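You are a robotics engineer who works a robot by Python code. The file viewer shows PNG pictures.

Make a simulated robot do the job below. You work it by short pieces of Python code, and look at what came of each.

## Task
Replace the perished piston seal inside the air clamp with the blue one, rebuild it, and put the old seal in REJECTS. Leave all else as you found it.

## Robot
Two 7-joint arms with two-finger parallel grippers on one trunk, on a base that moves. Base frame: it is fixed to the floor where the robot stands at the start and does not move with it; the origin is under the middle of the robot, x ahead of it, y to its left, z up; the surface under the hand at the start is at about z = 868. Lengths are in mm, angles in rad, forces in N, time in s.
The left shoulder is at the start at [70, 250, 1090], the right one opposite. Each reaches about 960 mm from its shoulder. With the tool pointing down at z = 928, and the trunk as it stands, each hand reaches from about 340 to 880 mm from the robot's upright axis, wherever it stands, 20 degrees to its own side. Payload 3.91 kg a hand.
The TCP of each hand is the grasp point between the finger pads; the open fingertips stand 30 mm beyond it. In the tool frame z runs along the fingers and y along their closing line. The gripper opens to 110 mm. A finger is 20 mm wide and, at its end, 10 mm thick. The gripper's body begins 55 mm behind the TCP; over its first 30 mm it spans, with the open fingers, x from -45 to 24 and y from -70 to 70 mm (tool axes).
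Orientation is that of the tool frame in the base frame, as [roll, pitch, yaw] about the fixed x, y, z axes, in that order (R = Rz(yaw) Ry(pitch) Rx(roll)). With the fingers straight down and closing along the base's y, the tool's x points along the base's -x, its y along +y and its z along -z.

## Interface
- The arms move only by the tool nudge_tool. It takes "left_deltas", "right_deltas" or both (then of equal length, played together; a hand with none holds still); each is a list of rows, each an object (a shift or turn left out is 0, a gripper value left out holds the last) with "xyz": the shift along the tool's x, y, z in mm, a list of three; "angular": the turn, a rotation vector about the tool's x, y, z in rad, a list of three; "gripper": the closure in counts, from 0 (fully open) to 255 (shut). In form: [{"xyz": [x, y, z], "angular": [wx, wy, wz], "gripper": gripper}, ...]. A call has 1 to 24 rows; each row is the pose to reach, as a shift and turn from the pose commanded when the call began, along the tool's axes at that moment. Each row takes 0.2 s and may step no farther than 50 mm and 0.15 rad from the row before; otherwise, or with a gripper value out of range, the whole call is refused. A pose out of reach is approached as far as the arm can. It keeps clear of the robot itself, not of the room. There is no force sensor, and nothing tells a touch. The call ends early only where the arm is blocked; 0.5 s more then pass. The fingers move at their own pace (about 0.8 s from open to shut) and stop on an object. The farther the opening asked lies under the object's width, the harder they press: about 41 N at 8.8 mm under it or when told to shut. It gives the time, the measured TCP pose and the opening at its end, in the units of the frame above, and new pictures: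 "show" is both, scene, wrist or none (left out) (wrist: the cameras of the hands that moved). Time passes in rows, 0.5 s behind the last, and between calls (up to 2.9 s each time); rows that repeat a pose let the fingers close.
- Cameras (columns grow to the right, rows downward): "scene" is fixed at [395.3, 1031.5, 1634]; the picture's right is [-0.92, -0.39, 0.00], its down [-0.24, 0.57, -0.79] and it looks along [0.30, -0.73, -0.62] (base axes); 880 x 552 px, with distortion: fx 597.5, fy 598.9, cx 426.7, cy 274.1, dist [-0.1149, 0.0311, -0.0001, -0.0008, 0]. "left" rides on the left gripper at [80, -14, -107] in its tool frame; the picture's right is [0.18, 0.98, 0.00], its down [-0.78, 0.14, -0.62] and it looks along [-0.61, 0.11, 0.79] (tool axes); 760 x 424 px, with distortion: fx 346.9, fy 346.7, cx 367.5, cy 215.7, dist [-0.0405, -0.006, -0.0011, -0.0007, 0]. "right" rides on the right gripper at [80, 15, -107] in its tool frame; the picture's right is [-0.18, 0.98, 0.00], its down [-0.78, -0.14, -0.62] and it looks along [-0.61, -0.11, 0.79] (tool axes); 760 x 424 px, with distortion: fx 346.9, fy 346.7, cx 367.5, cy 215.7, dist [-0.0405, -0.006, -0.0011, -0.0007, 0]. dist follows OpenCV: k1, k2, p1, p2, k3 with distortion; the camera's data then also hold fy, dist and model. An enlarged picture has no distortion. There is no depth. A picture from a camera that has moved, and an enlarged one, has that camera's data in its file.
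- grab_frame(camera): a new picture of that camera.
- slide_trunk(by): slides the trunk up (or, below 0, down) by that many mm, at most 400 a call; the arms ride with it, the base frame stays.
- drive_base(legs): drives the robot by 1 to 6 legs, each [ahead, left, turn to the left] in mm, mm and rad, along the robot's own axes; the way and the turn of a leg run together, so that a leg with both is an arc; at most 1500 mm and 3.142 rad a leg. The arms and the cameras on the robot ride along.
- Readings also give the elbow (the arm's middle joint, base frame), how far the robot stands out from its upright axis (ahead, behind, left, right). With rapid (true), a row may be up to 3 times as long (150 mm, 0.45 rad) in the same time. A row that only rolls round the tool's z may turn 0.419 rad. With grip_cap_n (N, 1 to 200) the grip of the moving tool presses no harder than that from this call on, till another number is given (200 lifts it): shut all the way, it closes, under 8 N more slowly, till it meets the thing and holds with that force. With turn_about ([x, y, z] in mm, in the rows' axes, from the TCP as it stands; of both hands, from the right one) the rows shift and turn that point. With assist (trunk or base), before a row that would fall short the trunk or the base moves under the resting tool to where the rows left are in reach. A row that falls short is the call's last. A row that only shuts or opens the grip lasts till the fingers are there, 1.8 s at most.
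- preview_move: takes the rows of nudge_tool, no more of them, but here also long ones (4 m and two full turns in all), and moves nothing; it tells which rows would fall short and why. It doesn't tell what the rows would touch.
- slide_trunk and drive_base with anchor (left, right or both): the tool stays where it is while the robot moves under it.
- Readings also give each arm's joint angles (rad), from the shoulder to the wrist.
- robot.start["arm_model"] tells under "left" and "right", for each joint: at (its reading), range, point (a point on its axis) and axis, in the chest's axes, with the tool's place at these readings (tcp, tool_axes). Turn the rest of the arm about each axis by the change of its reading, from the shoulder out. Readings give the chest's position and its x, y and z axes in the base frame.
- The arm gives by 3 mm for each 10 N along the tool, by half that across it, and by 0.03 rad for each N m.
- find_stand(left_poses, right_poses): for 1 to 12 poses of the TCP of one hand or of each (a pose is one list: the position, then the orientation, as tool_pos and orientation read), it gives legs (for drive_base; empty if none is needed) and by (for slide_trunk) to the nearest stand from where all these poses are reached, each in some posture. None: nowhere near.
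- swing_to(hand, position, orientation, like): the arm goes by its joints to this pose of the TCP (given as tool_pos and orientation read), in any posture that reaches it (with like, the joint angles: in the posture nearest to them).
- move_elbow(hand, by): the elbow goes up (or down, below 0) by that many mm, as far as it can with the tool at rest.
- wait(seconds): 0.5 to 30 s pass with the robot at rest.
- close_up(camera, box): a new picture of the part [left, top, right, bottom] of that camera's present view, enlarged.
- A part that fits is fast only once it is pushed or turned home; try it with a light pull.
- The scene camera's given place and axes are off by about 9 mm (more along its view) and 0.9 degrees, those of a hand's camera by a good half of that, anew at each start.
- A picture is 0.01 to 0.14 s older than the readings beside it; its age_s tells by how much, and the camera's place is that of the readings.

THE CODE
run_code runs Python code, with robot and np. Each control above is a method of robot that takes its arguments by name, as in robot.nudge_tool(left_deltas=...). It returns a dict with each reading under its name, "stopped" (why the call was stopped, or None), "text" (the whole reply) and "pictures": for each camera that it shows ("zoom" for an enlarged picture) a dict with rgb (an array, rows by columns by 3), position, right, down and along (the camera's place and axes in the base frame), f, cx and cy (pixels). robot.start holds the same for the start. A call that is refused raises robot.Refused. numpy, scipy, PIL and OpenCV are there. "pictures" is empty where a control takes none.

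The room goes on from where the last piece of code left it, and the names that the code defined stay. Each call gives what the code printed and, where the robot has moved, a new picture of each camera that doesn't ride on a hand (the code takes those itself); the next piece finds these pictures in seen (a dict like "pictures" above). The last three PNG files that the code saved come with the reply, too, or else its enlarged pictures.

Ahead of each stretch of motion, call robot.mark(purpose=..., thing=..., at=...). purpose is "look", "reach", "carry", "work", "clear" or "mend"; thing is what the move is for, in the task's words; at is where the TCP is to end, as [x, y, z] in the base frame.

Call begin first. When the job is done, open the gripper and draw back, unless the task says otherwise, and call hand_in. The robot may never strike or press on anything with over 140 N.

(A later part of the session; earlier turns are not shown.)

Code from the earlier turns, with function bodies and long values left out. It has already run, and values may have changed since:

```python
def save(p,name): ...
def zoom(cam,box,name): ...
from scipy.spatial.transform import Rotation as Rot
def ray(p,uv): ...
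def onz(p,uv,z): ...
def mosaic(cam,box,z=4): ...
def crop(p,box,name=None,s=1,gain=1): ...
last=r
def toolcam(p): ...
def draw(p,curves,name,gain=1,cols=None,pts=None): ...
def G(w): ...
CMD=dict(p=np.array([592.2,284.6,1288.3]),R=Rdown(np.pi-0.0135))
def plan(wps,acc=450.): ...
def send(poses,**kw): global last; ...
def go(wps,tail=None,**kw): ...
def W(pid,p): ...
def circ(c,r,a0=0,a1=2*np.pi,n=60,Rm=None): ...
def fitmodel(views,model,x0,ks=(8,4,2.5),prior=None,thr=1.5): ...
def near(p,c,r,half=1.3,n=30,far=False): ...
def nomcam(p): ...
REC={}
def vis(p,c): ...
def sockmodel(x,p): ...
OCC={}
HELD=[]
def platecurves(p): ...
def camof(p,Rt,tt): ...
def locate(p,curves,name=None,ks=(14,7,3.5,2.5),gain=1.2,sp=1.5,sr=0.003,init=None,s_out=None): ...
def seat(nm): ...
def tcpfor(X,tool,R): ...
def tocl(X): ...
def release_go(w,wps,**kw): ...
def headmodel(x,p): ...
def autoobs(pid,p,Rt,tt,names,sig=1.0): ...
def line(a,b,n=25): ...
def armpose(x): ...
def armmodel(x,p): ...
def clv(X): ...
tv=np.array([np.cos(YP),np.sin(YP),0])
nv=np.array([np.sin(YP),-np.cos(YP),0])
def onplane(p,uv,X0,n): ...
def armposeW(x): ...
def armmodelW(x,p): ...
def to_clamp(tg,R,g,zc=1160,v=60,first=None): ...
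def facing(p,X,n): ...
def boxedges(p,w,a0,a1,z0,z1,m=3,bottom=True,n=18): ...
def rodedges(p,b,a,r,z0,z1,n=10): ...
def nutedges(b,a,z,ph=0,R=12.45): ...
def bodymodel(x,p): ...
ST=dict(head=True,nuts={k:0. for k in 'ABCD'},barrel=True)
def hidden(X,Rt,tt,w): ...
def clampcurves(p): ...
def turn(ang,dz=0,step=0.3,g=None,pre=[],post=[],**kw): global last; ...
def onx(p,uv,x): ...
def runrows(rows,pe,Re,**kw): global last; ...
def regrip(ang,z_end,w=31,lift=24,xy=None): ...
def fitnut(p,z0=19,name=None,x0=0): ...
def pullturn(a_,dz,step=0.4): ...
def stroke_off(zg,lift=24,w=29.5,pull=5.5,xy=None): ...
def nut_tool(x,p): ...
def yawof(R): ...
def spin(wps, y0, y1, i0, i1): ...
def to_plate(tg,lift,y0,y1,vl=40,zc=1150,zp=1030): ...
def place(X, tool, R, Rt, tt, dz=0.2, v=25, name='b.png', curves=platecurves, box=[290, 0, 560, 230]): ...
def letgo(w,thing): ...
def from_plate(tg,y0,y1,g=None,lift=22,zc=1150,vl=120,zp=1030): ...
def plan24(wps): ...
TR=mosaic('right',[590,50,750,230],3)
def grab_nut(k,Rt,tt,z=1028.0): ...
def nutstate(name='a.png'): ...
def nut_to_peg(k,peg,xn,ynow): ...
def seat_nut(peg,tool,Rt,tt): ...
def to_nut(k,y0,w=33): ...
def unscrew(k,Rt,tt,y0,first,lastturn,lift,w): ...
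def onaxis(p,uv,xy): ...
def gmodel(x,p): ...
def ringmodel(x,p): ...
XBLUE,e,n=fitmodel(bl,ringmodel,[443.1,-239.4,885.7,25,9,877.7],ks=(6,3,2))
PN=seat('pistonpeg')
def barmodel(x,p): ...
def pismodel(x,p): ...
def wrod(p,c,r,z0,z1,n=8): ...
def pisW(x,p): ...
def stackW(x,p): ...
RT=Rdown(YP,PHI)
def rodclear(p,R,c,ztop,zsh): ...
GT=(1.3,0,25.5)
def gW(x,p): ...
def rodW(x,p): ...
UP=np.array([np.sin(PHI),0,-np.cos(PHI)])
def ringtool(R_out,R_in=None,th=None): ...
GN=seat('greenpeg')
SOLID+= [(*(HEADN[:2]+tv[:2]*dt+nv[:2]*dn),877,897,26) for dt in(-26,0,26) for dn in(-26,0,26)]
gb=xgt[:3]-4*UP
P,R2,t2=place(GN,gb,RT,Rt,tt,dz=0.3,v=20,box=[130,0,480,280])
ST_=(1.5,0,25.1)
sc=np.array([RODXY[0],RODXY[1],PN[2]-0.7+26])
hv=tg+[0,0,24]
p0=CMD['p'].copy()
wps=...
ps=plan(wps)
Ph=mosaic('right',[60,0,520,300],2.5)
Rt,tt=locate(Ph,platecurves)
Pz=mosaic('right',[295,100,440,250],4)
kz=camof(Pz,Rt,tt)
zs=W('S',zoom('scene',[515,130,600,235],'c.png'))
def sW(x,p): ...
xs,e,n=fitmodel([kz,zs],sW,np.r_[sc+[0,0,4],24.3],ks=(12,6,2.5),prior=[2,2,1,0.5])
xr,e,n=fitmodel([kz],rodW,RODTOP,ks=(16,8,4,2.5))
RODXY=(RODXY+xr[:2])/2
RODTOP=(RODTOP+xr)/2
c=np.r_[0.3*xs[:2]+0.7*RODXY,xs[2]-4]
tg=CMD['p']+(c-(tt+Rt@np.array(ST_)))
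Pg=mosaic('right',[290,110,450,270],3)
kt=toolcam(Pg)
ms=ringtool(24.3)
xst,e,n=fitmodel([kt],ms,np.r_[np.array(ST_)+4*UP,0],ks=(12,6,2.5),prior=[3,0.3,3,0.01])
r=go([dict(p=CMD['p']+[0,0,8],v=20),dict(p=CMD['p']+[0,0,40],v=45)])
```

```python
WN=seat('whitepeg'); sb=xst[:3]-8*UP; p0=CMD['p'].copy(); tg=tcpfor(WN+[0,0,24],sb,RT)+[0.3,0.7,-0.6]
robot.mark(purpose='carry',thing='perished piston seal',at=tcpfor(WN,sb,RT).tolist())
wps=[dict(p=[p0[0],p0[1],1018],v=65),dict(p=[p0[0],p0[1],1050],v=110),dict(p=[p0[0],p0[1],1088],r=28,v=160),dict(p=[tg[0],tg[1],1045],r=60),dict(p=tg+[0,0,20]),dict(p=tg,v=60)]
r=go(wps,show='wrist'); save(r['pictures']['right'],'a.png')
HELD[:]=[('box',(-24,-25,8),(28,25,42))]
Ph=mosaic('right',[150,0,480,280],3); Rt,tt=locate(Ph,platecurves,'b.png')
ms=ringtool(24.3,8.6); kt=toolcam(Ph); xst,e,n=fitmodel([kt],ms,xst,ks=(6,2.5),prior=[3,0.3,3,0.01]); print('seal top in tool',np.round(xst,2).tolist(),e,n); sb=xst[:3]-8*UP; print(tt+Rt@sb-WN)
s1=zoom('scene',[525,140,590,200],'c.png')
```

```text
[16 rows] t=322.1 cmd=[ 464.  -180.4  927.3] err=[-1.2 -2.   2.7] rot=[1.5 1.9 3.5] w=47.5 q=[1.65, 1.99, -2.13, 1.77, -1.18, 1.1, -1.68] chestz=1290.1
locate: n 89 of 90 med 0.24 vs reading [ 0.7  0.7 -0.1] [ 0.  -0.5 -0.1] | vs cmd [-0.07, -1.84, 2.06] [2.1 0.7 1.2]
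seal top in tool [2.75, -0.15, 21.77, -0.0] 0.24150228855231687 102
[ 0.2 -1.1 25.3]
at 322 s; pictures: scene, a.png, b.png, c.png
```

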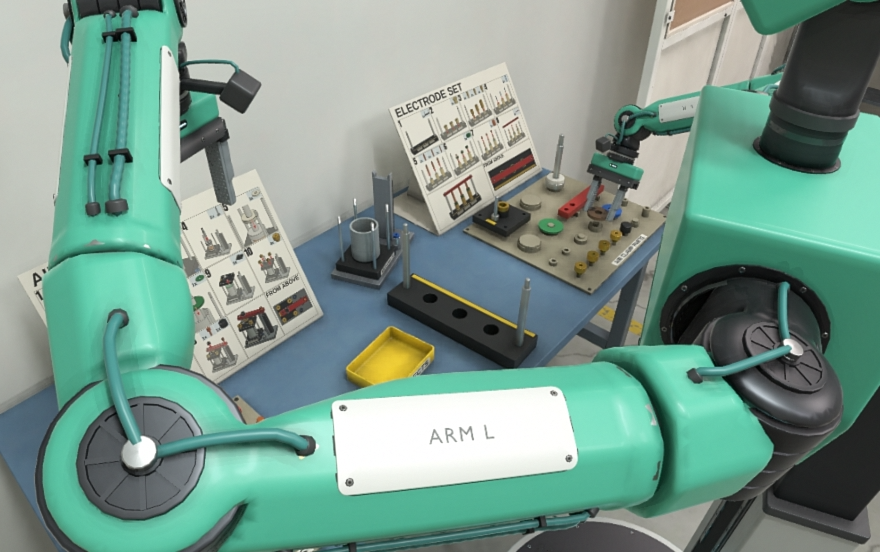

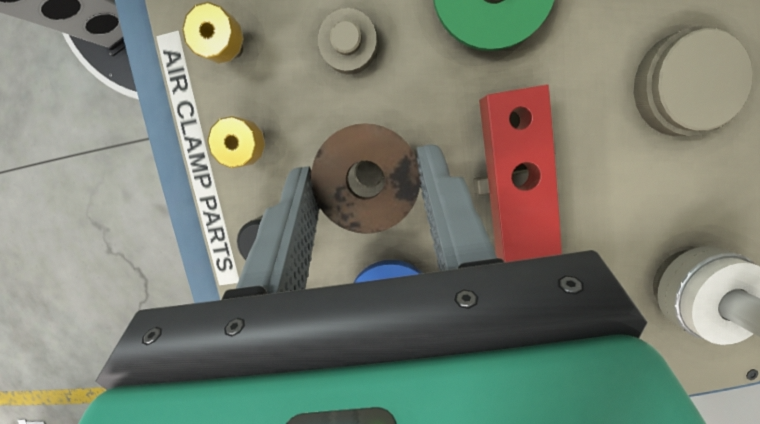

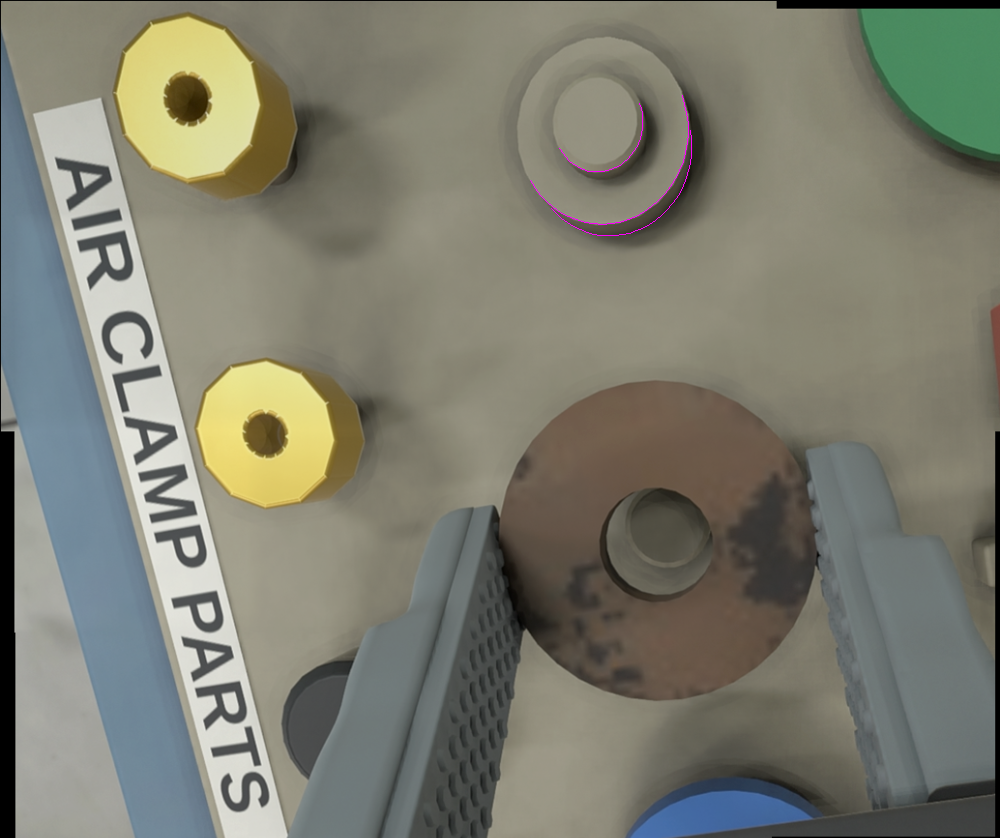

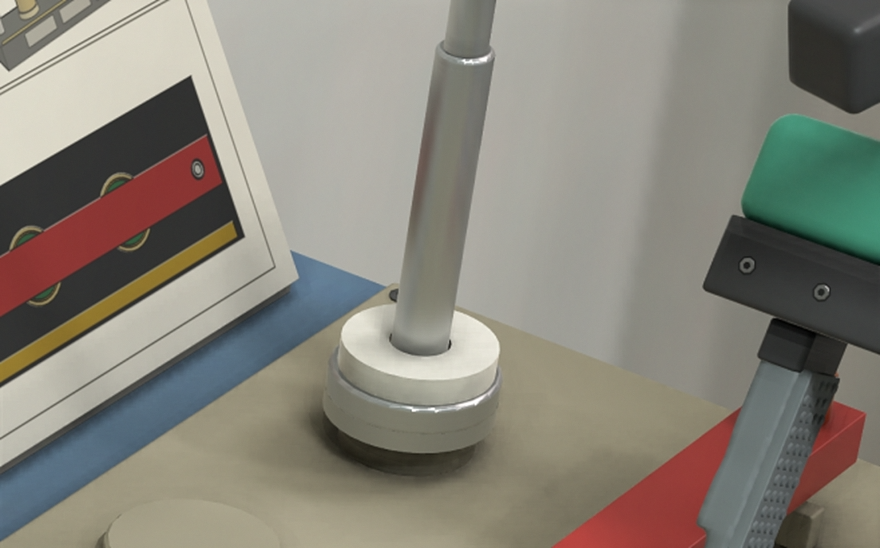

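```python
P,R2,t2=place(WN,sb,RT,Rt,tt,dz=0.0,v=20,box=[150,0,480,280])
e=t2+R2@sb-WN; assert abs(e[2])<1.7
REC['old']=dict(p=CMD['p'].copy(),loc=(R2,t2)); OCC['whitepeg']=1; SOLID.append((*WN[:2],877,886,25))
letgo(59,'perished piston seal')
bc=np.array([XBLUE[0],XBLUE[1],XBLUE[2]-4]); tg=tcpfor(bc,ST_,RT); hv=tg+[0.2,1,22]; p0=CMD['p'].copy()
robot.mark(purpose='reach',thing='blue piston seal',at=tg.tolist())
r=go([dict(p=[p0[0],p0[1],hv[2]+22],r=18,v=120),dict(p=hv+[0,0,24],r=12,v=150),dict(p=hv,v=60)],show='wrist'); save(r['pictures']['right'],'a.png')
Ph=mosaic('right',[180,0,700,300],2.5); Rt,tt=locate(Ph,platecurves,'b.png')
Pz=mosaic('right',[300,100,440,240],4); kz=camof(Pz,Rt,tt)
def bW(x,p): return [circ(x[:3],24.3,n=80),circ(x[:3],8.6,n=40)]
xb,e,n=fitmodel([kz],bW,XBLUE[:3],ks=(12,6,2.5),prior=[2,2,1]); print(xb-XBLUE[:3],e,n); draw(kz,bW(xb,kz),'c.png')
```

```text
[6 rows] t=323.5 cmd=[ 463.8 -179.3  901.9] err=[-1.  -0.9  1. ] rot=[1.5 1.9 3.5] w=47.5 q=[1.65, 1.96, -2.19, 1.74, -1.16, 1.03, -1.71] chestz=1287.1
locate: n 89 of 90 med 0.22 vs reading [0.6 0.1 0.1] [-0.1 -0.5 -0.2] | vs cmd [-0.22, -0.99, 1.23] [ 1.8 -0.2  0.9]
part vs seat [-0.13, 0.83, -0.84]
[1 rows] t=324.1 cmd=[ 463.8 -179.3  901.9] err=[-1.4 -1.4  0.6] rot=[2.1 3.6 4.4] w=58.8 q=[1.65, 1.96, -2.2, 1.74, -1.16, 1.03, -1.71] chestz=1287.1
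[8 rows] t=326.2 cmd=[ 439.4 -250.3  924.9] err=[-2.6 -2.8  2.2] rot=[1.5 1.9 3.5] w=58.8 q=[1.66, 1.99, -2.11, 1.56, -1.1, 1.2, -1.87] chestz=1285.1
locate: n 22 of 22 med 0.02 vs reading [ 1.6  0.4 -0.7] [ 0.  -0.5 -0.1] | vs cmd [-0.86, -2.19, 1.27] [2.8 0.9 0.2]
[-0.1  0.  -0.1] 0.23446249993001778 123
at 326 s; pictures: scene, a.png, b.png, c.png
```

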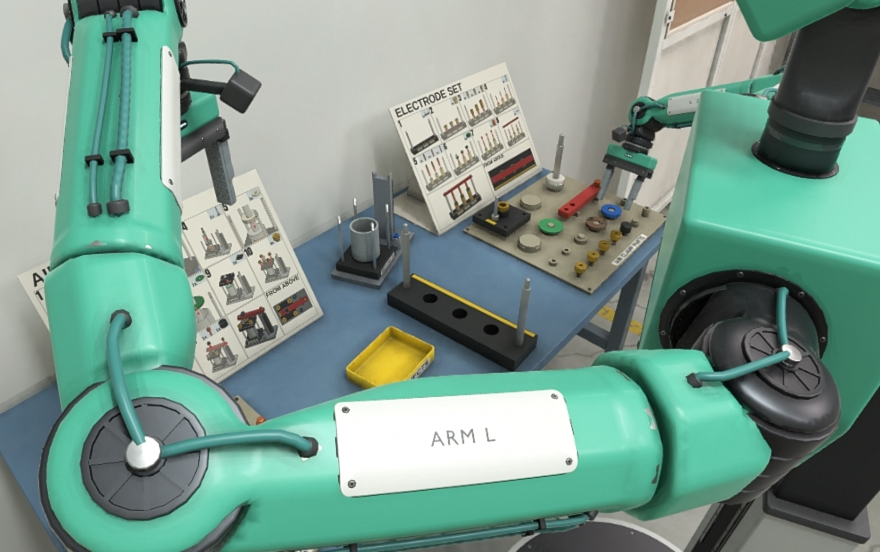

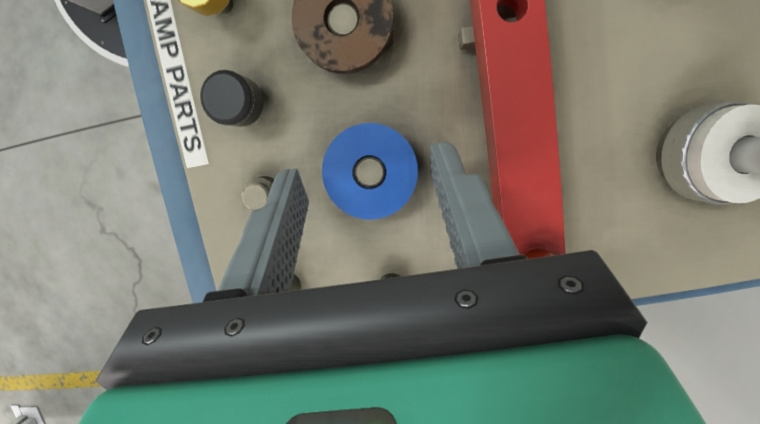

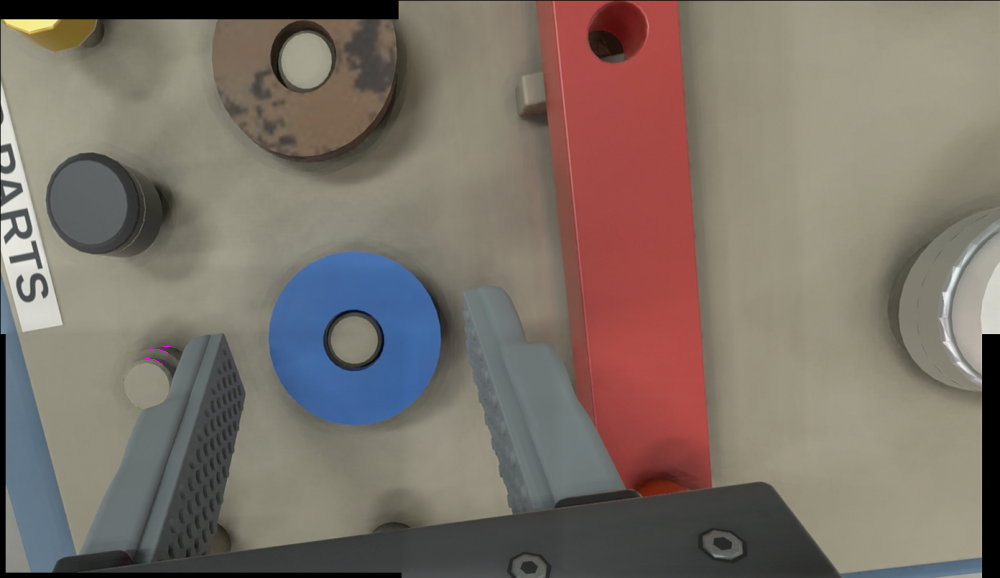

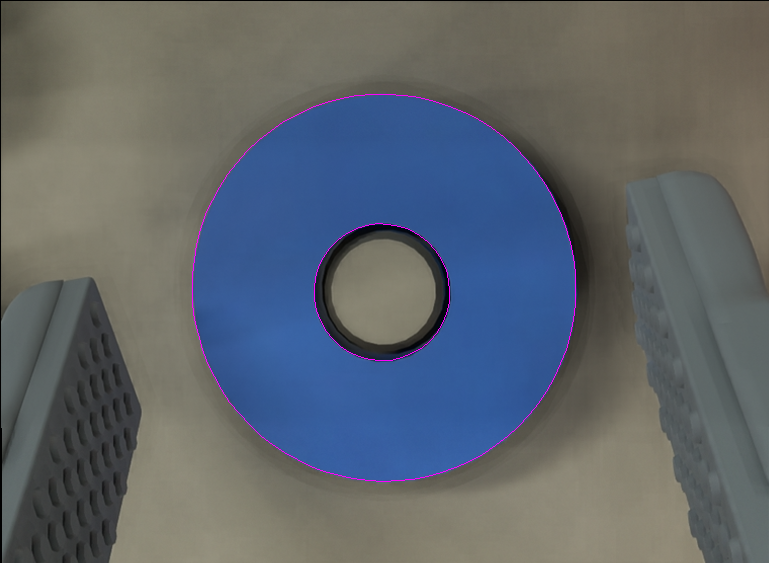

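```python
tg=CMD['p']+(xb-[0,0,4]-(tt+Rt@np.array(ST_)))+[0,0,0.3]
r=go([dict(p=tg+[0,0,9],v=50,r=4),dict(p=tg,v=30)],tail=255)
assert 46<r['right_width']<50
Pg=mosaic('right',[290,100,450,250],4); kt=toolcam(Pg)
ms=ringtool(24.3,8.6); xbt,e,n=fitmodel([kt],ms,np.r_[np.array(ST_)+4*UP,0],ks=(14,6,2.5),prior=[3,0.3,3,0.01]); print('blue top in tool',np.round(xbt,2).tolist(),e,n); bb=xbt[:3]-8*UP
robot.mark(purpose='carry',thing='blue piston seal',at=tcpfor(np.r_[RODXY,899.3],bb,RT).tolist())
p0=CMD['p'].copy(); tg=tcpfor(np.r_[RODXY,1016.6+12],bb,RT)+[0.4,1,-0.5]
wps=[dict(p=p0+[0,0,12],v=40),dict(p=[p0[0],p0[1],tg[2]+45],r=70),dict(p=tg+[0,0,48],r=24),dict(p=tg+[0,0,20],v=150),dict(p=tg,v=50)]
r=go(wps,show='wrist'); save(r['pictures']['right'],'a.png')
Ph=mosaic('right',[130,0,480,290],3); Rt,tt=locate(Ph,platecurves,'b.png')
Pz=mosaic('right',[305,115,430,240],6); kt=toolcam(Pz)
xbt,e,n=fitmodel([kt],ms,xbt,ks=(8,4,2.5),prior=[3,0.3,3,0.01]); print('blue top in tool',np.round(xbt,2).tolist(),e,n); bb=xbt[:3]-8*UP
kz=camof(Pz,Rt,tt); draw(kz,rodW(RODTOP,kz)+[circ(tt+Rt@bb,8.6)],'c.png'); print(tt+Rt@bb-np.r_[RODXY,1016.6])
```

```text
[5 rows] t=328.6 cmd=[ 440.  -249.2  901.8] err=[-0.9 -0.5  0.9] rot=[2.  6.5 3.7] w=47.0 q=[1.66, 1.96, -2.19, 1.54, -1.07, 1.14, -1.9] chestz=1285.1
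blue top in tool [2.37, -0.11, 20.8, 0.0] 0.24088958929098764 104
[14 rows] t=332.0 cmd=[ 595.1 -322.9 1053.6] err=[ 1.5 -1.6  0.4] rot=[2.6 5.3 5.3] w=47.0 q=[1.52, 1.63, -1.7, 1.14, -1.03, 1.51, -1.8] chestz=1286.7
locate: n 445 of 450 med 0.25 vs reading [ 0.1 -0.2  0.2] [ 3.7 -1.7 -2.2] | vs cmd [1.23, -2.01, 0.49] [6.1 1.6 0.3]
blue top in tool [2.3, -0.1, 20.91, 0.0] 0.43071834676629184 103
[ 1.6 -0.9 11.9]
at 332 s; pictures: scene, a.png, b.png, c.png
```

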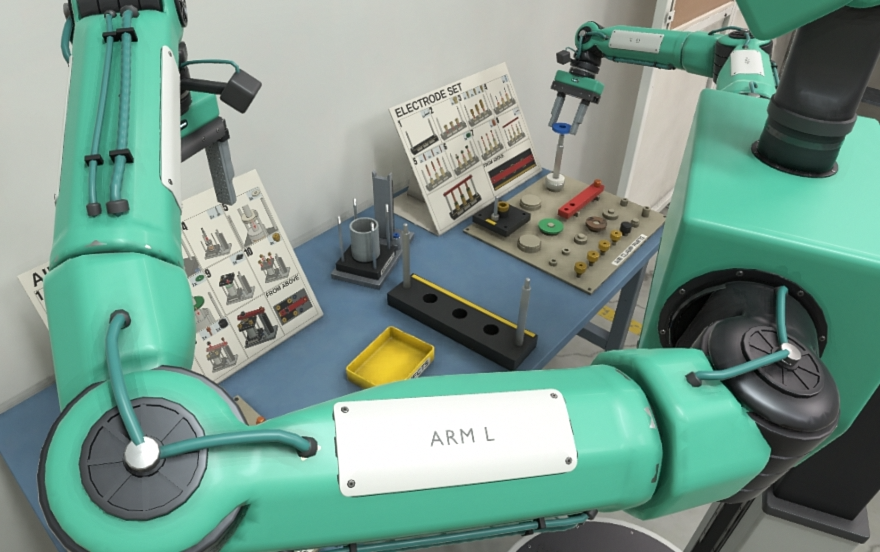

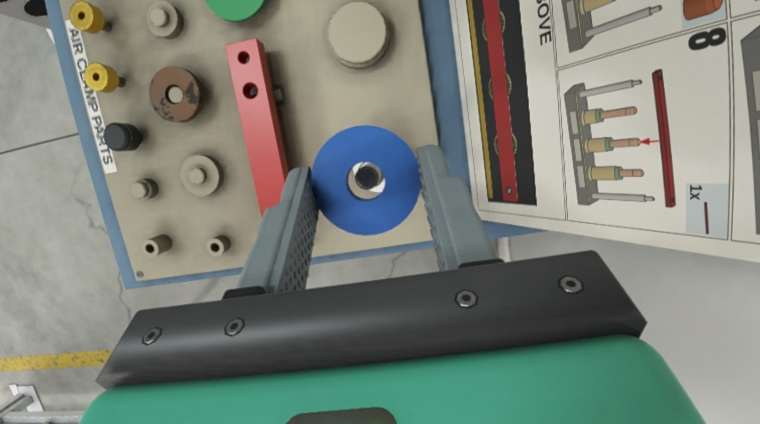

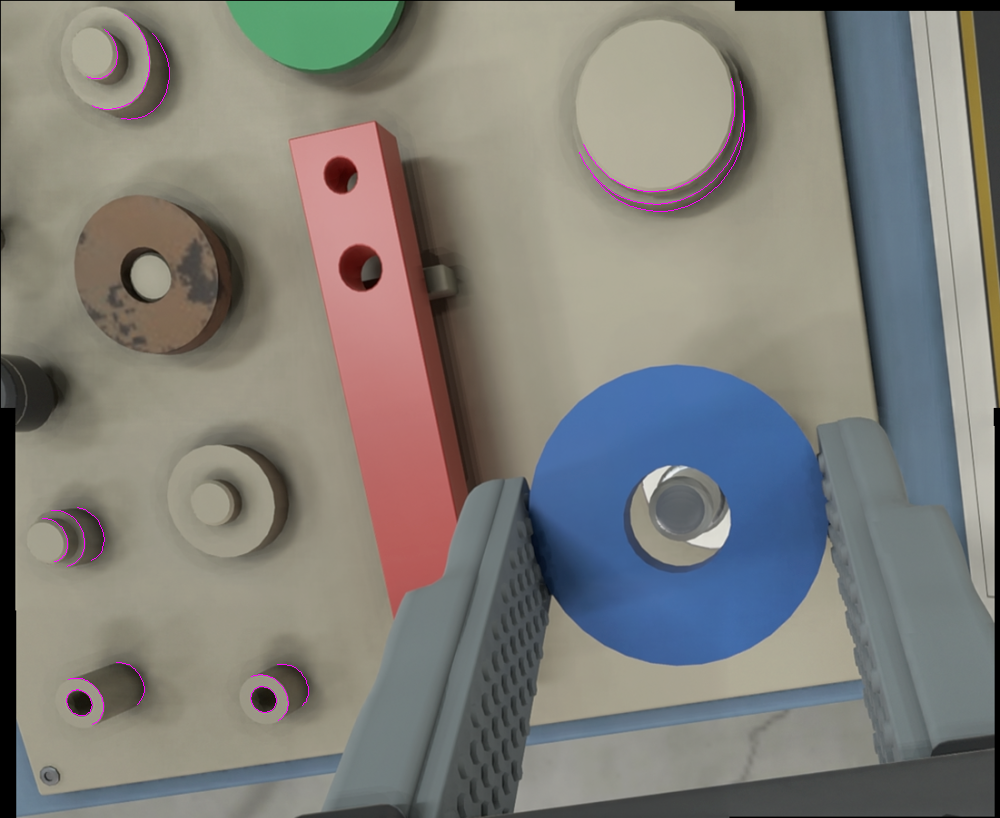

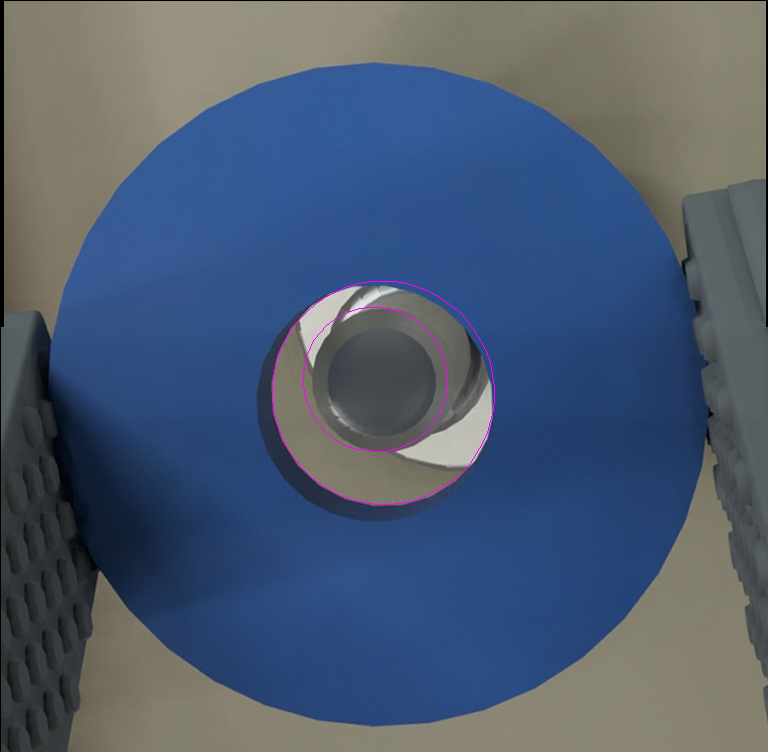

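```python
def rodfit(kz,x0,zfix=True):
    x,e,n=fitmodel([kz],rodW,x0,ks=(12,6,3),prior=[3,3,0.3 if zfix else 3]); return x,e,n
xr,e,n=rodfit(kz,onz(kz,(383,381),RODTOP[2])); print(xr-RODTOP,e,n); d=np.r_[xr[:2],0]-np.r_[(tt+Rt@bb)[:2],0]; print(d)
tg=CMD['p']+d+[0,0,-31]
r=go([dict(p=CMD['p']+d+[0,0,-8],v=30,r=3),dict(p=tg,v=40)])
def ring_vs_rod(name='c.png',zrel=None):
    Ph=mosaic('right',[130,0,480,290],2.5); Rt,tt=locate(Ph,platecurves)
    Pz=mosaic('right',[290,115,430,250],4); kz=camof(Pz,Rt,tt); xr,e,n=rodfit(kz,RODTOP)
    B=tt+Rt@bb; draw(kz,rodW(xr,kz),name); print('rod',xr-RODTOP,round(e,2),n,'ring-rod',np.round(B-np.r_[xr[:2],0],2).tolist()); return xr,B
xr,B=ring_vs_rod(); s1=zoom('scene',[525,115,600,200],'b.png')
```

```text
[ 0.5 -0.4 -1. ] 0.2401308809868658 47
[-1.1  0.5  0. ]
[5 rows] t=334.1 cmd=[ 594.  -322.4 1022.6] err=[-0.4 -1.   2.2] rot=[2.6 5.3 5.3] w=47.0 q=[1.46, 1.62, -1.74, 1.13, -0.98, 1.44, -1.84] chestz=1286.7
locate: n 323 of 360 med 0.23 vs reading [ 0.8 -0.1 -0.2] [ 3.2 -2.2 -2.4] | vs cmd [0.9, -1.79, 1.3] [6.  1.7 0.2]
rod [ 0.4 -0.4 -0.5] 0.39 53 ring-rod [-0.31, 0.2, 998.32]
at 334 s; pictures: scene, c.png, b.png
```

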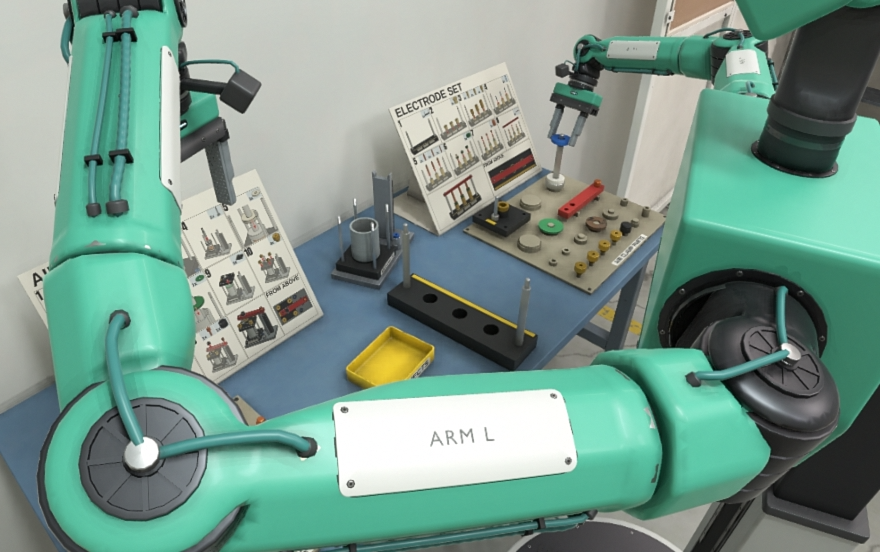

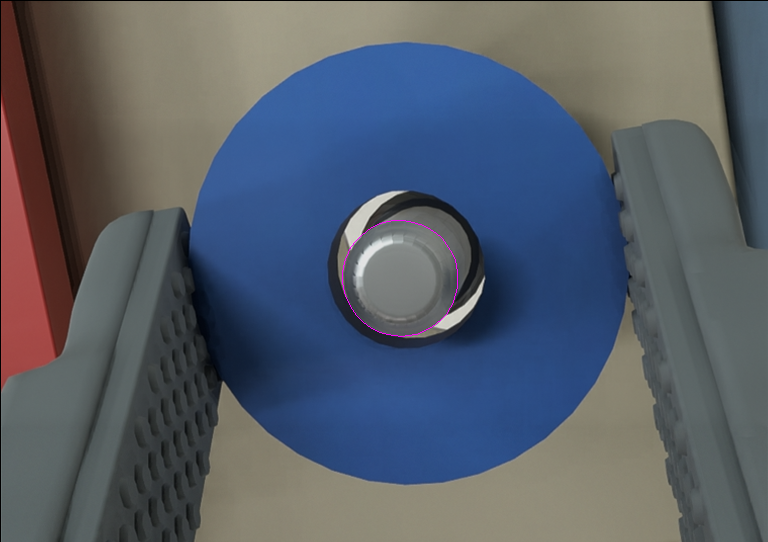

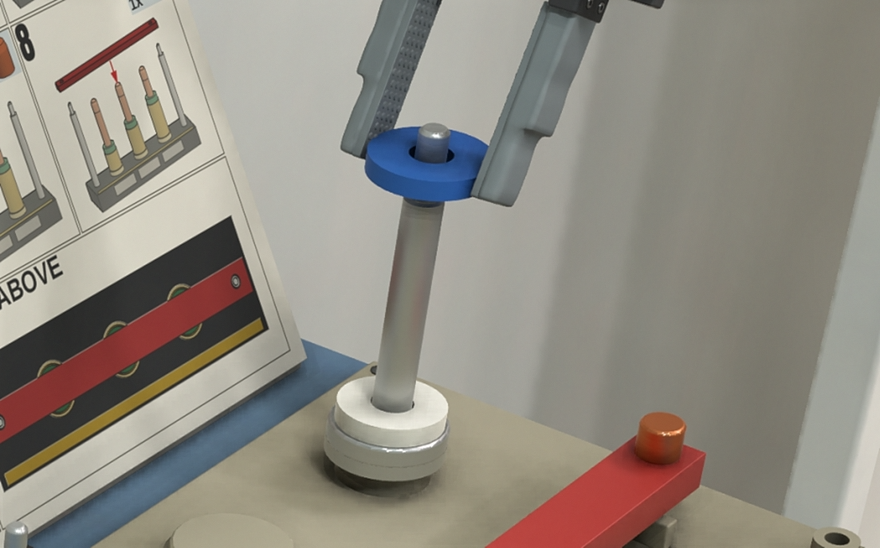

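```python
r=go([dict(p=CMD['p']+[0.3,-0.2,-20],v=25)])
xr,B=ring_vs_rod('a.png'); assert B[2]<981
RODTOP[:2]=xr[:2]; RODXY=xr[:2].copy()
dz=B[2]-(899.3+8)
r=go([dict(p=CMD['p']+[0.9,-0.6,-dz],v=55)])
Pz=mosaic('right',[265,115,450,290],3); kt=toolcam(Pz); x_,e,n=fitmodel([kt],ringtool(24.3),xbt,ks=(8,4,2.5),prior=[3,0.3,3,0.01]); print(np.round(x_,2).tolist(),e,n); crop(Pz,[0,0,9999,9999],'c.png')
s1=zoom('scene',[525,140,590,200],'b.png'); print(np.array(last['right_tool_pos'])-REC['seal']['read'])
```

```text
[5 rows] t=335.3 cmd=[ 594.3 -322.6 1002.6] err=[-1.  -1.1  1.7] rot=[1.7 5.6 2.3] w=47.0 q=[1.43, 1.6, -1.77, 1.12, -0.94, 1.39, -1.88] chestz=1286.7
locate: n 210 of 270 med 0.23 vs reading [ 1.3  0.  -0.8] [ 0.  -1.5 -1. ] | vs cmd [0.41, -1.18, 0.51] [2.5 2.7 0.8]
rod [ 0.5  0.2 -0.4] 0.15 53 ring-rod [-0.55, -0.05, 977.49]
[7 rows] t=337.1 cmd=[ 595.2 -323.2  932.4] err=[-1.1 -2.6  0. ] rot=[-2.6  2.4  4. ] w=47.0 q=[1.29, 1.52, -1.85, 1.03, -0.79, 1.25, -2.01] chestz=1286.7
[2.37, -0.13, 20.85, -0.0] 0.2060504880905585 57
[ 0.3 -1.9  7.3]
at 337 s; pictures: scene, a.png, c.png, b.png
```

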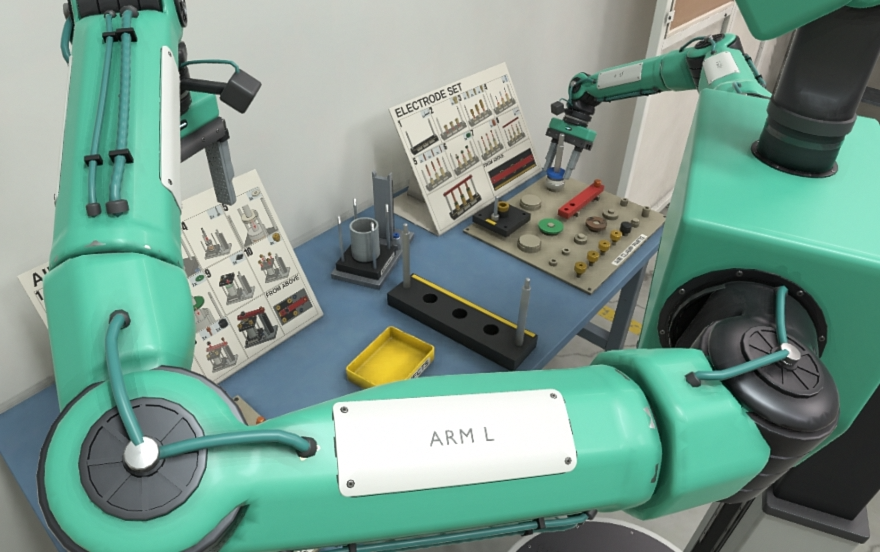

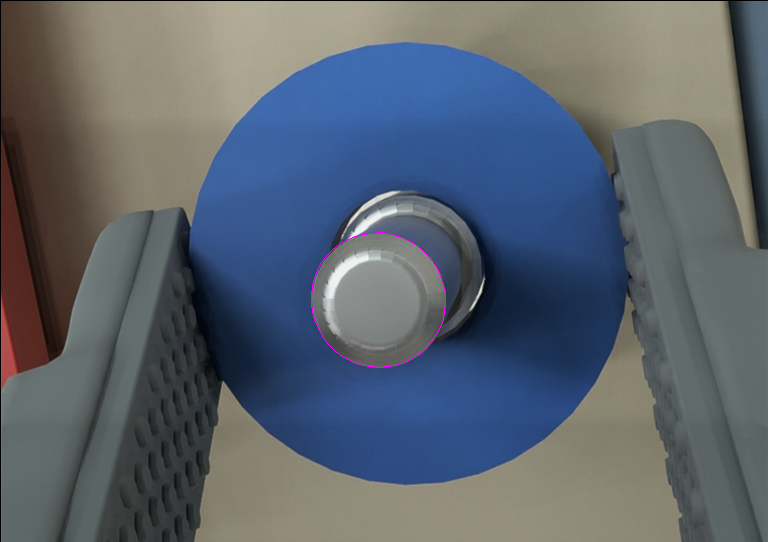

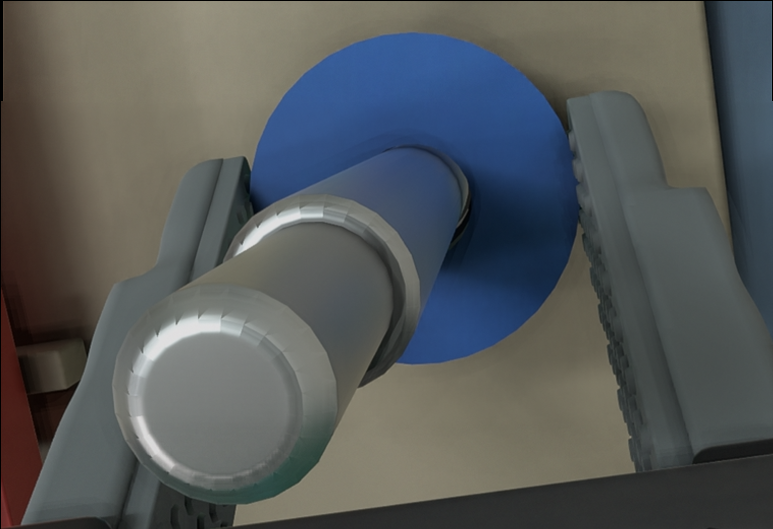

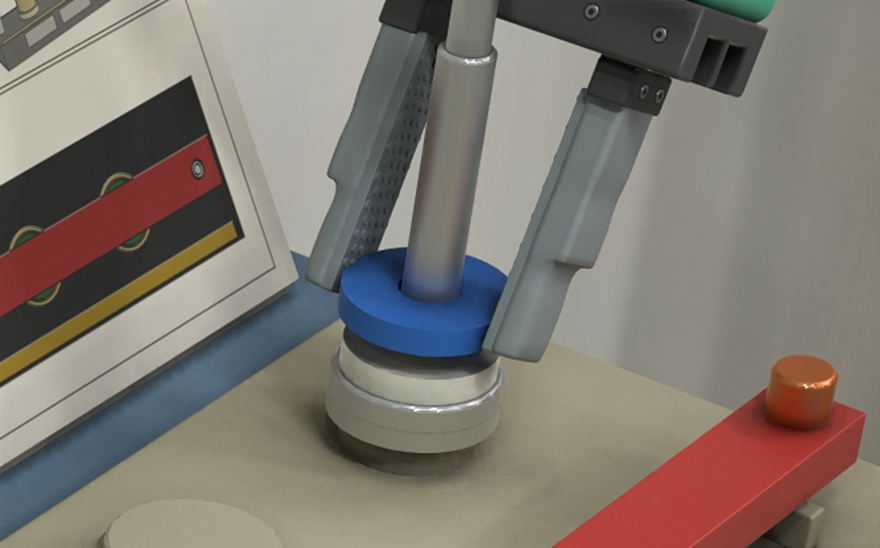

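```python
def rod_in_tool(P,Rw,ztop_guess):
    kt=toolcam(P); up=Rw.T@np.array([0,0,1.]); Rm=Rw.T
    def m(x,p):
        C=[circ(x[:3],6,n=50,Rm=Rm)]
        c=x[:3]-up*26.8; d=(np.array(p['position'])-c)@Rm; a=np.arctan2(d[1],d[0])
        C.append(circ(c,8,a-1.7,a+1.7,30,Rm))
        return C
    x,e,n=fitmodel([kt],m,ztop_guess,ks=(16,8,4,2.5)); return x,up,e,n,m,kt
Rw=Rot.from_rotvec(np.array([2.0,1.5,1])*1e-3).as_matrix()@CMD['R']
kt=toolcam(Pz); o,d=ray(kt,(225,395)); g=o+d*(6*kt['f']/112)/(d@kt['along'])
x,up,e,n,m,kt=rod_in_tool(Pz,Rw,g); draw(kt,m(x,kt),'a.png')
h=(x-x_[:3])@up; off=Rw@(x-up*h-x_[:3]); print(x,e,n,'height of rod top above seal top',h,'rod minus ring',np.round(off,2).tolist())
```

```text
[ 48.3  -0.7 -68.7] 0.43581139701858546 75 height of rod top above seal top 100.65403688718663 rod minus ring [-0.33, 0.23, -0.0]
at 337 s; pictures: a.png
```

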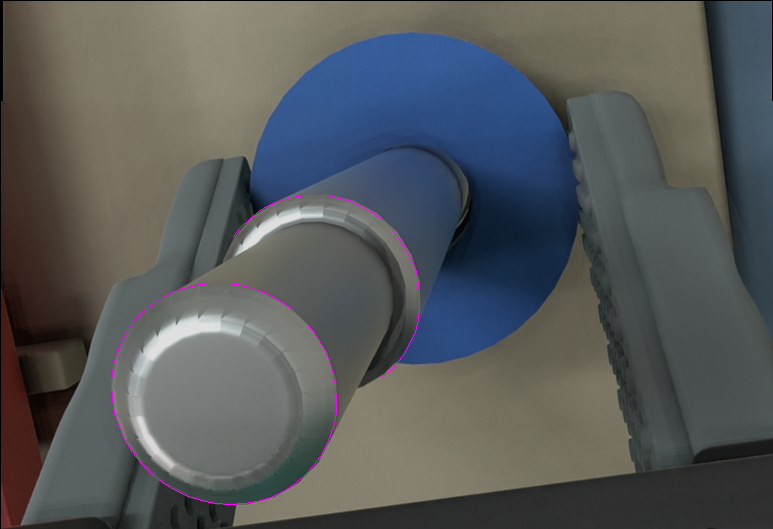

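```python
robot.mark(purpose='work',thing='blue piston seal',at=(CMD['p']+[0,0,-8]).tolist())
r=go([dict(p=CMD['p']+[-0.5,0.35,-9.8],v=15)])
Pz=mosaic('right',[255,115,450,300],3); kt=toolcam(Pz); x_,e,n=fitmodel([kt],ringtool(24.3),xbt,ks=(8,4,2.5),prior=[3,0.3,3,0.01]); print(np.round(x_,2).tolist(),e,n)
x,up,e,n,m,kt=rod_in_tool(Pz,Rw,x+up*7.5); draw(kt,m(x,kt),'a.png')
h=(x-x_[:3])@up; off=Rw@(x-up*h-x_[:3]); print(x,e,n,'height of rod top above seal top',h,'rod minus ring',np.round(off,2).tolist())
s1=zoom('scene',[525,140,590,200],'b.png')
```

```text
[4 rows] t=338.2 cmd=[ 594.7 -322.8  922.6] err=[-0.5  0.1  0.8] rot=[-2.2  0.4  3.1] w=47.0 q=[1.27, 1.51, -1.85, 1.02, -0.77, 1.23, -2.02] chestz=1286.8
[2.35, -0.1, 20.89, 0.0] 0.13635103591916517 49
[ 51.4   0.1 -76.2] 0.5143744853277641 62 height of rod top above seal top 108.7708824944518 rod minus ring [0.21, -0.67, -0.0]
at 338 s; pictures: scene, a.png, b.png
```

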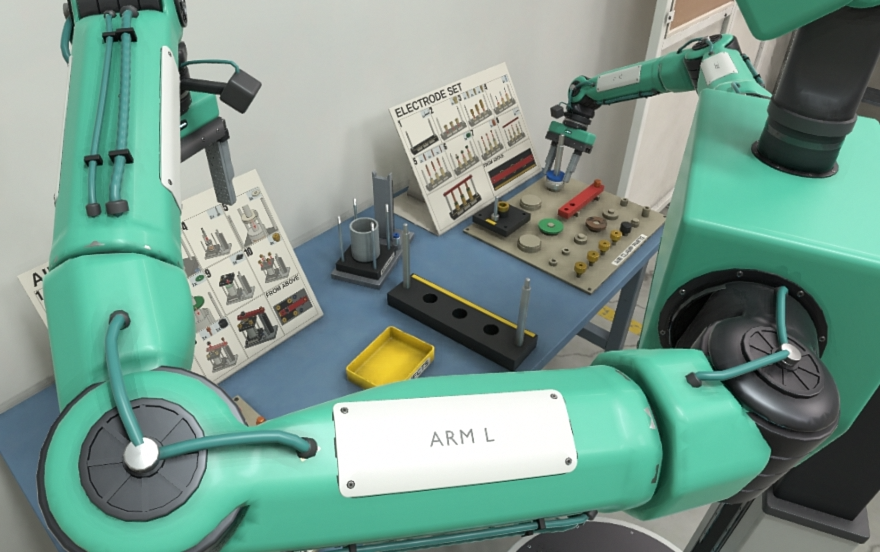

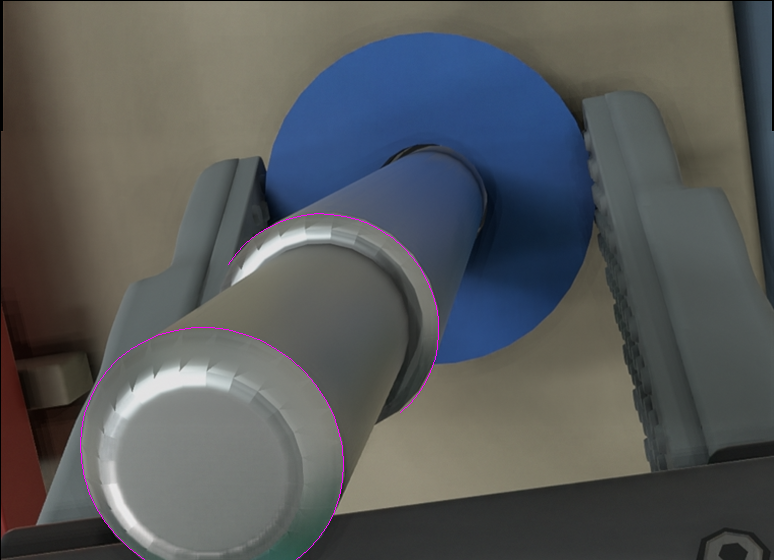

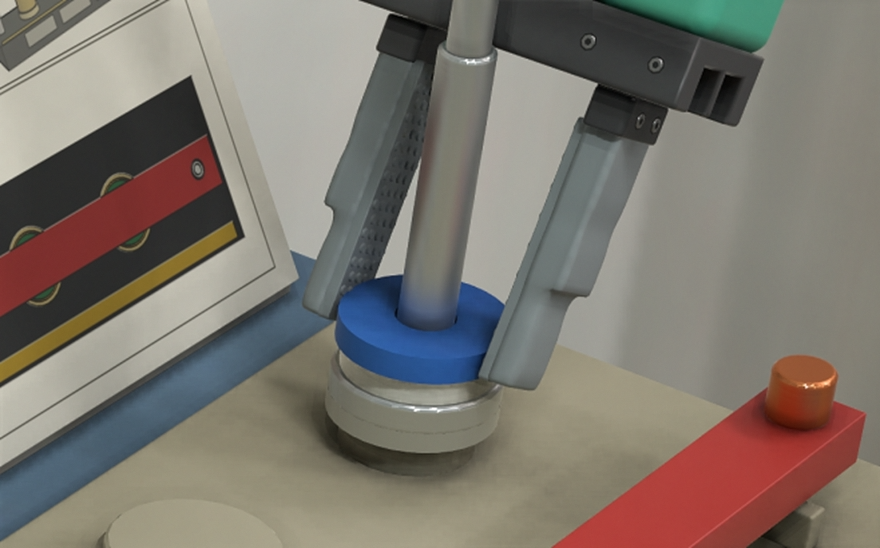

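```python
import inspect
def sh(v,d=0):
    if isinstance(v,dict):
        if 'rgb' in v: return '<pic>'
        return {k:sh(x) for k,x in v.items()}
    if isinstance(v,np.ndarray):
        if v.shape==(3,3): return 'R'+str(np.round(Rot.from_matrix(v).as_euler('xyz'),4).tolist())
        return np.round(v,2).tolist()
    if isinstance(v,(list,tuple)): return [sh(x) for x in v]
    if isinstance(v,float): return round(v,3)
    return v
for k,v in REC.items(): print(k, sh(v))
```

```text
knob {'p': [891.75, 160.1, 1077.1], 'R': 'R[3.1416, 0.0, 1.6193]', 'pic': '<pic>', 'w': 25.0, 'inhand': [-0.15, -0.03, 16.14, 11.0, 33.97, 18.81, 22.05], 'nest': {'p': [399.76, -173.24, 911.45], 'R': 'R[3.1416, 0.0, 1.2347]'}}
pin {'p': [896.9, 43.0, 1075.7], 'R': 'R[3.1416, 0.0, 1.6246]', 'pic': '<pic>', 'w': 16.2}
arm {'p': [894.41, 109.75, 1056.3], 'R': 'R[3.1416, 0.0, 1.6246]', 'pic': '<pic>', 'w': 27.6, 'loc': ['R[-3.1384, -0.0045, 1.6244]', [894.14, 110.52, 1054.14]], 'nest': {'p': [515.79, -253.69, 909.37], 'R': 'R[3.1416, 0.027, 1.2347]'}, 'nestloc': ['R[3.1393, 0.0238, 1.2328]', [516.97, -254.46, 908.32]], 'nestpic': '<pic>'}
A {'p': [853.44, 195.89, 1028.3], 'R': 'R[3.1416, -0.0, 2.4058]', 'pic': '<pic>', 'w': 23.2, 'loc': ['R[3.1394, 0.0005, 2.4086]', [853.18, 196.18, 1028.68]]}
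n1 {'p': [418.35, -120.13, 915.67], 'loc': ['R[3.139, 0.002, 1.2328]', [417.66, -122.56, 918.24]], 'tool': [np.float64(-0.735), 0, np.float64(40.422)]}
n2 {'p': [435.68, -72.62, 914.81], 'loc': ['R[-3.1393, -0.0006, 1.2317]', [435.31, -73.52, 917.07]], 'tool': [np.float64(0.108), 0, np.float64(38.592)]}
n3 {'p': [451.88, -24.06, 915.53], 'loc': ['R[3.139, 0.0006, 1.2379]', [451.06, -24.78, 917.4]], 'tool': [np.float64(-0.213), 0, np.float64(39.712)]}
n4 {'p': [468.4, 27.75, 915.16], 'loc': ['R[3.1399, -0.0008, 1.2368]', [468.26, 26.11, 918.12]], 'tool': [np.float64(-1.168), 0, np.float64(39.135)]}
head {'p': [891.18, 161.75, 1006.16], 'R': 'R[-3.1416, 0.0, 1.6204]', 'pic': '<pic>', 'w': 95.9, 'loc': ['R[-3.1342, -0.0025, 1.6235]', [891.53, 162.37, 1006.41]], 'nest': {'p': [674.45, -93.1, 910.66], 'loc': ['R[-3.1392, -0.0031, 1.234]', [674.08, -94.08, 913.91]], 'pic': '<pic>'}}
piston {'p': [893.79, 161.01, 1015.41], 'R': 'R[-3.1416, 0.0, 1.6204]', 'pic': '<pic>', 'w': 15.4, 'loc': ['R[-3.1398, 0.0005, 1.6185]', [891.94, 160.56, 1016.46]], 'out': ['<pic>', 'R[-3.1391, 0.0005, 1.6188]', [891.39, 161.51, 1090.85], '<pic>', [891.89, 160.92, 1090.41]], 'nest': {'p': [598.87, -312.87, 978.77], 'loc': ['R[-3.1412, -0.0011, 1.2362]', [598.81, -314.53, 979.52]]}}
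gasket {'p': [559.59, -131.54, 902.12], 'loc': ['R[3.1413, -0.4698, 1.2357]', [559.18, -131.74, 903.52]]}
seal {'p': [595.2, -323.76, 924.94], 'x': [2.82, -0.12, 21.65, -0.0], 'pic': '<pic>', 'read': [593.8, -323.9, 925.1]}
old {'p': [463.84, -179.3, 901.95], 'loc': ['R[-3.1411, -0.473, 1.2354]', [463.62, -180.29, 903.18]]}
at 338 s; pictures: none, as the robot has not moved
```

```python
p=robot.grab_frame(camera='right')['pictures']['right']; save(p,'a.png')
p=robot.grab_frame(camera='scene')['pictures']['scene']; save(p,'b.png')
zoom('right',[250,40,500,220],'c.png')
print(RODXY,RODTOP,PN,GN,WN,GT,ST_,HELD,ST,tv,nv,UP)
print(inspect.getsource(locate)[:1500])
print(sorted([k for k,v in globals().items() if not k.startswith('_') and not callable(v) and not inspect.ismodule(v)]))
```

```text
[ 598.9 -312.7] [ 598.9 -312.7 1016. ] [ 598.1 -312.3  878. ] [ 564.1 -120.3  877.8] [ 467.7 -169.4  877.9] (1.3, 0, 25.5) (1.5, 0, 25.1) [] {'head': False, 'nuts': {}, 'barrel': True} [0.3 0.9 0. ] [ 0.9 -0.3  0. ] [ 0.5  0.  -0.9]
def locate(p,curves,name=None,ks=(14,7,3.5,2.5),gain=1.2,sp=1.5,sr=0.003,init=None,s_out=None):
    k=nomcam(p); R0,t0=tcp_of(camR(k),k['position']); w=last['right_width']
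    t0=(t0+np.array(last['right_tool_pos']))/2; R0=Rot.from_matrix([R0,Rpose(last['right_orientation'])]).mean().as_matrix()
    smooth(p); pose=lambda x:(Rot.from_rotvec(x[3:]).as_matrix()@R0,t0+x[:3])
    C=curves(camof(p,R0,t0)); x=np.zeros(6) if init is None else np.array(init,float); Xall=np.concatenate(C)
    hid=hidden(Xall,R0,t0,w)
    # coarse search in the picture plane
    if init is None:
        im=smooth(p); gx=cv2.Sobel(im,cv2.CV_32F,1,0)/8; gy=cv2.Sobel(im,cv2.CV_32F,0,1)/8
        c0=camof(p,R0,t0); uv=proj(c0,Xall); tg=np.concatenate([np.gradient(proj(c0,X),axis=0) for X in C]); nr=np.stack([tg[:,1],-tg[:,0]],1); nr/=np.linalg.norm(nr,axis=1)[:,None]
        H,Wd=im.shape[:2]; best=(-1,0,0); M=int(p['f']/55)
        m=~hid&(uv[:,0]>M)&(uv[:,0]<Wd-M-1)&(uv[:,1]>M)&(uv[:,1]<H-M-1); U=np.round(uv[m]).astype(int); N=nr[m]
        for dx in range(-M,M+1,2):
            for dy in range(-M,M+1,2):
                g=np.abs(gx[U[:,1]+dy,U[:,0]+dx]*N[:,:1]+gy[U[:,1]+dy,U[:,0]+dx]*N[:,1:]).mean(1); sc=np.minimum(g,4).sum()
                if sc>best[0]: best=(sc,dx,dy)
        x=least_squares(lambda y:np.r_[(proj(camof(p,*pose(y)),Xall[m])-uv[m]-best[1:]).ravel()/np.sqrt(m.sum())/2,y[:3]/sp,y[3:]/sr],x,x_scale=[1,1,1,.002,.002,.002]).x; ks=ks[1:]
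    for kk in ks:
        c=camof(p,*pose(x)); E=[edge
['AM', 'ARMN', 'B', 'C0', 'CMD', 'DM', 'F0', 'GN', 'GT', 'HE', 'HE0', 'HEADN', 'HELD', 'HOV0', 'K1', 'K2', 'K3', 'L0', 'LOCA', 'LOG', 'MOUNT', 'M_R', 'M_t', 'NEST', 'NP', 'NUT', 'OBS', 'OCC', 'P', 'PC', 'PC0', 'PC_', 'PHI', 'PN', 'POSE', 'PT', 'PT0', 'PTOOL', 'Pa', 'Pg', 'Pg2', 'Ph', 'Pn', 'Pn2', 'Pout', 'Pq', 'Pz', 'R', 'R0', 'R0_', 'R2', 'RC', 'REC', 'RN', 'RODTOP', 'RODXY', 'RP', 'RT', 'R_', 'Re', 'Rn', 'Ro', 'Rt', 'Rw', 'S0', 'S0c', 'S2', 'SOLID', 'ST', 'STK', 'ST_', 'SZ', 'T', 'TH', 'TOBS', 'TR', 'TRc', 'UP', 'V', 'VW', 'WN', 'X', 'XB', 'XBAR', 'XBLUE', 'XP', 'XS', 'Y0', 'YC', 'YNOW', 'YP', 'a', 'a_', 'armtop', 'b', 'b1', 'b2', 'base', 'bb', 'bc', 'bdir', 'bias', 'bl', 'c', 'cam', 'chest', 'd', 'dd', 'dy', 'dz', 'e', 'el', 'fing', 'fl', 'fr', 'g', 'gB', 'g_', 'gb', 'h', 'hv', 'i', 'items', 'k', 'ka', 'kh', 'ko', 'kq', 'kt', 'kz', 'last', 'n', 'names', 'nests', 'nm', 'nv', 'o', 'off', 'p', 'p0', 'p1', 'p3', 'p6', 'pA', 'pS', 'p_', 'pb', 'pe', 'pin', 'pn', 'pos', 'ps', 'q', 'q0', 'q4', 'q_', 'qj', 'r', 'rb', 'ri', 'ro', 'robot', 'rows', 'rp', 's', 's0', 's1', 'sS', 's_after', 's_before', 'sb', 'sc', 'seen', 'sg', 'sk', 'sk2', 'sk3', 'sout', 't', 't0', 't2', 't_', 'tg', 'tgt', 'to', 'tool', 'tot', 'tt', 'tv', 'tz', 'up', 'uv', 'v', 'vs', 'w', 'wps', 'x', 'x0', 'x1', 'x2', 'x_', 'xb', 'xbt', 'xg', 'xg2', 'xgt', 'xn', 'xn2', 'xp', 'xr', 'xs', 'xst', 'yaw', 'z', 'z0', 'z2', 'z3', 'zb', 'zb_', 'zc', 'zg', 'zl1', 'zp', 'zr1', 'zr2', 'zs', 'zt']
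at 338 s; pictures: a.png, b.png, c.png
```

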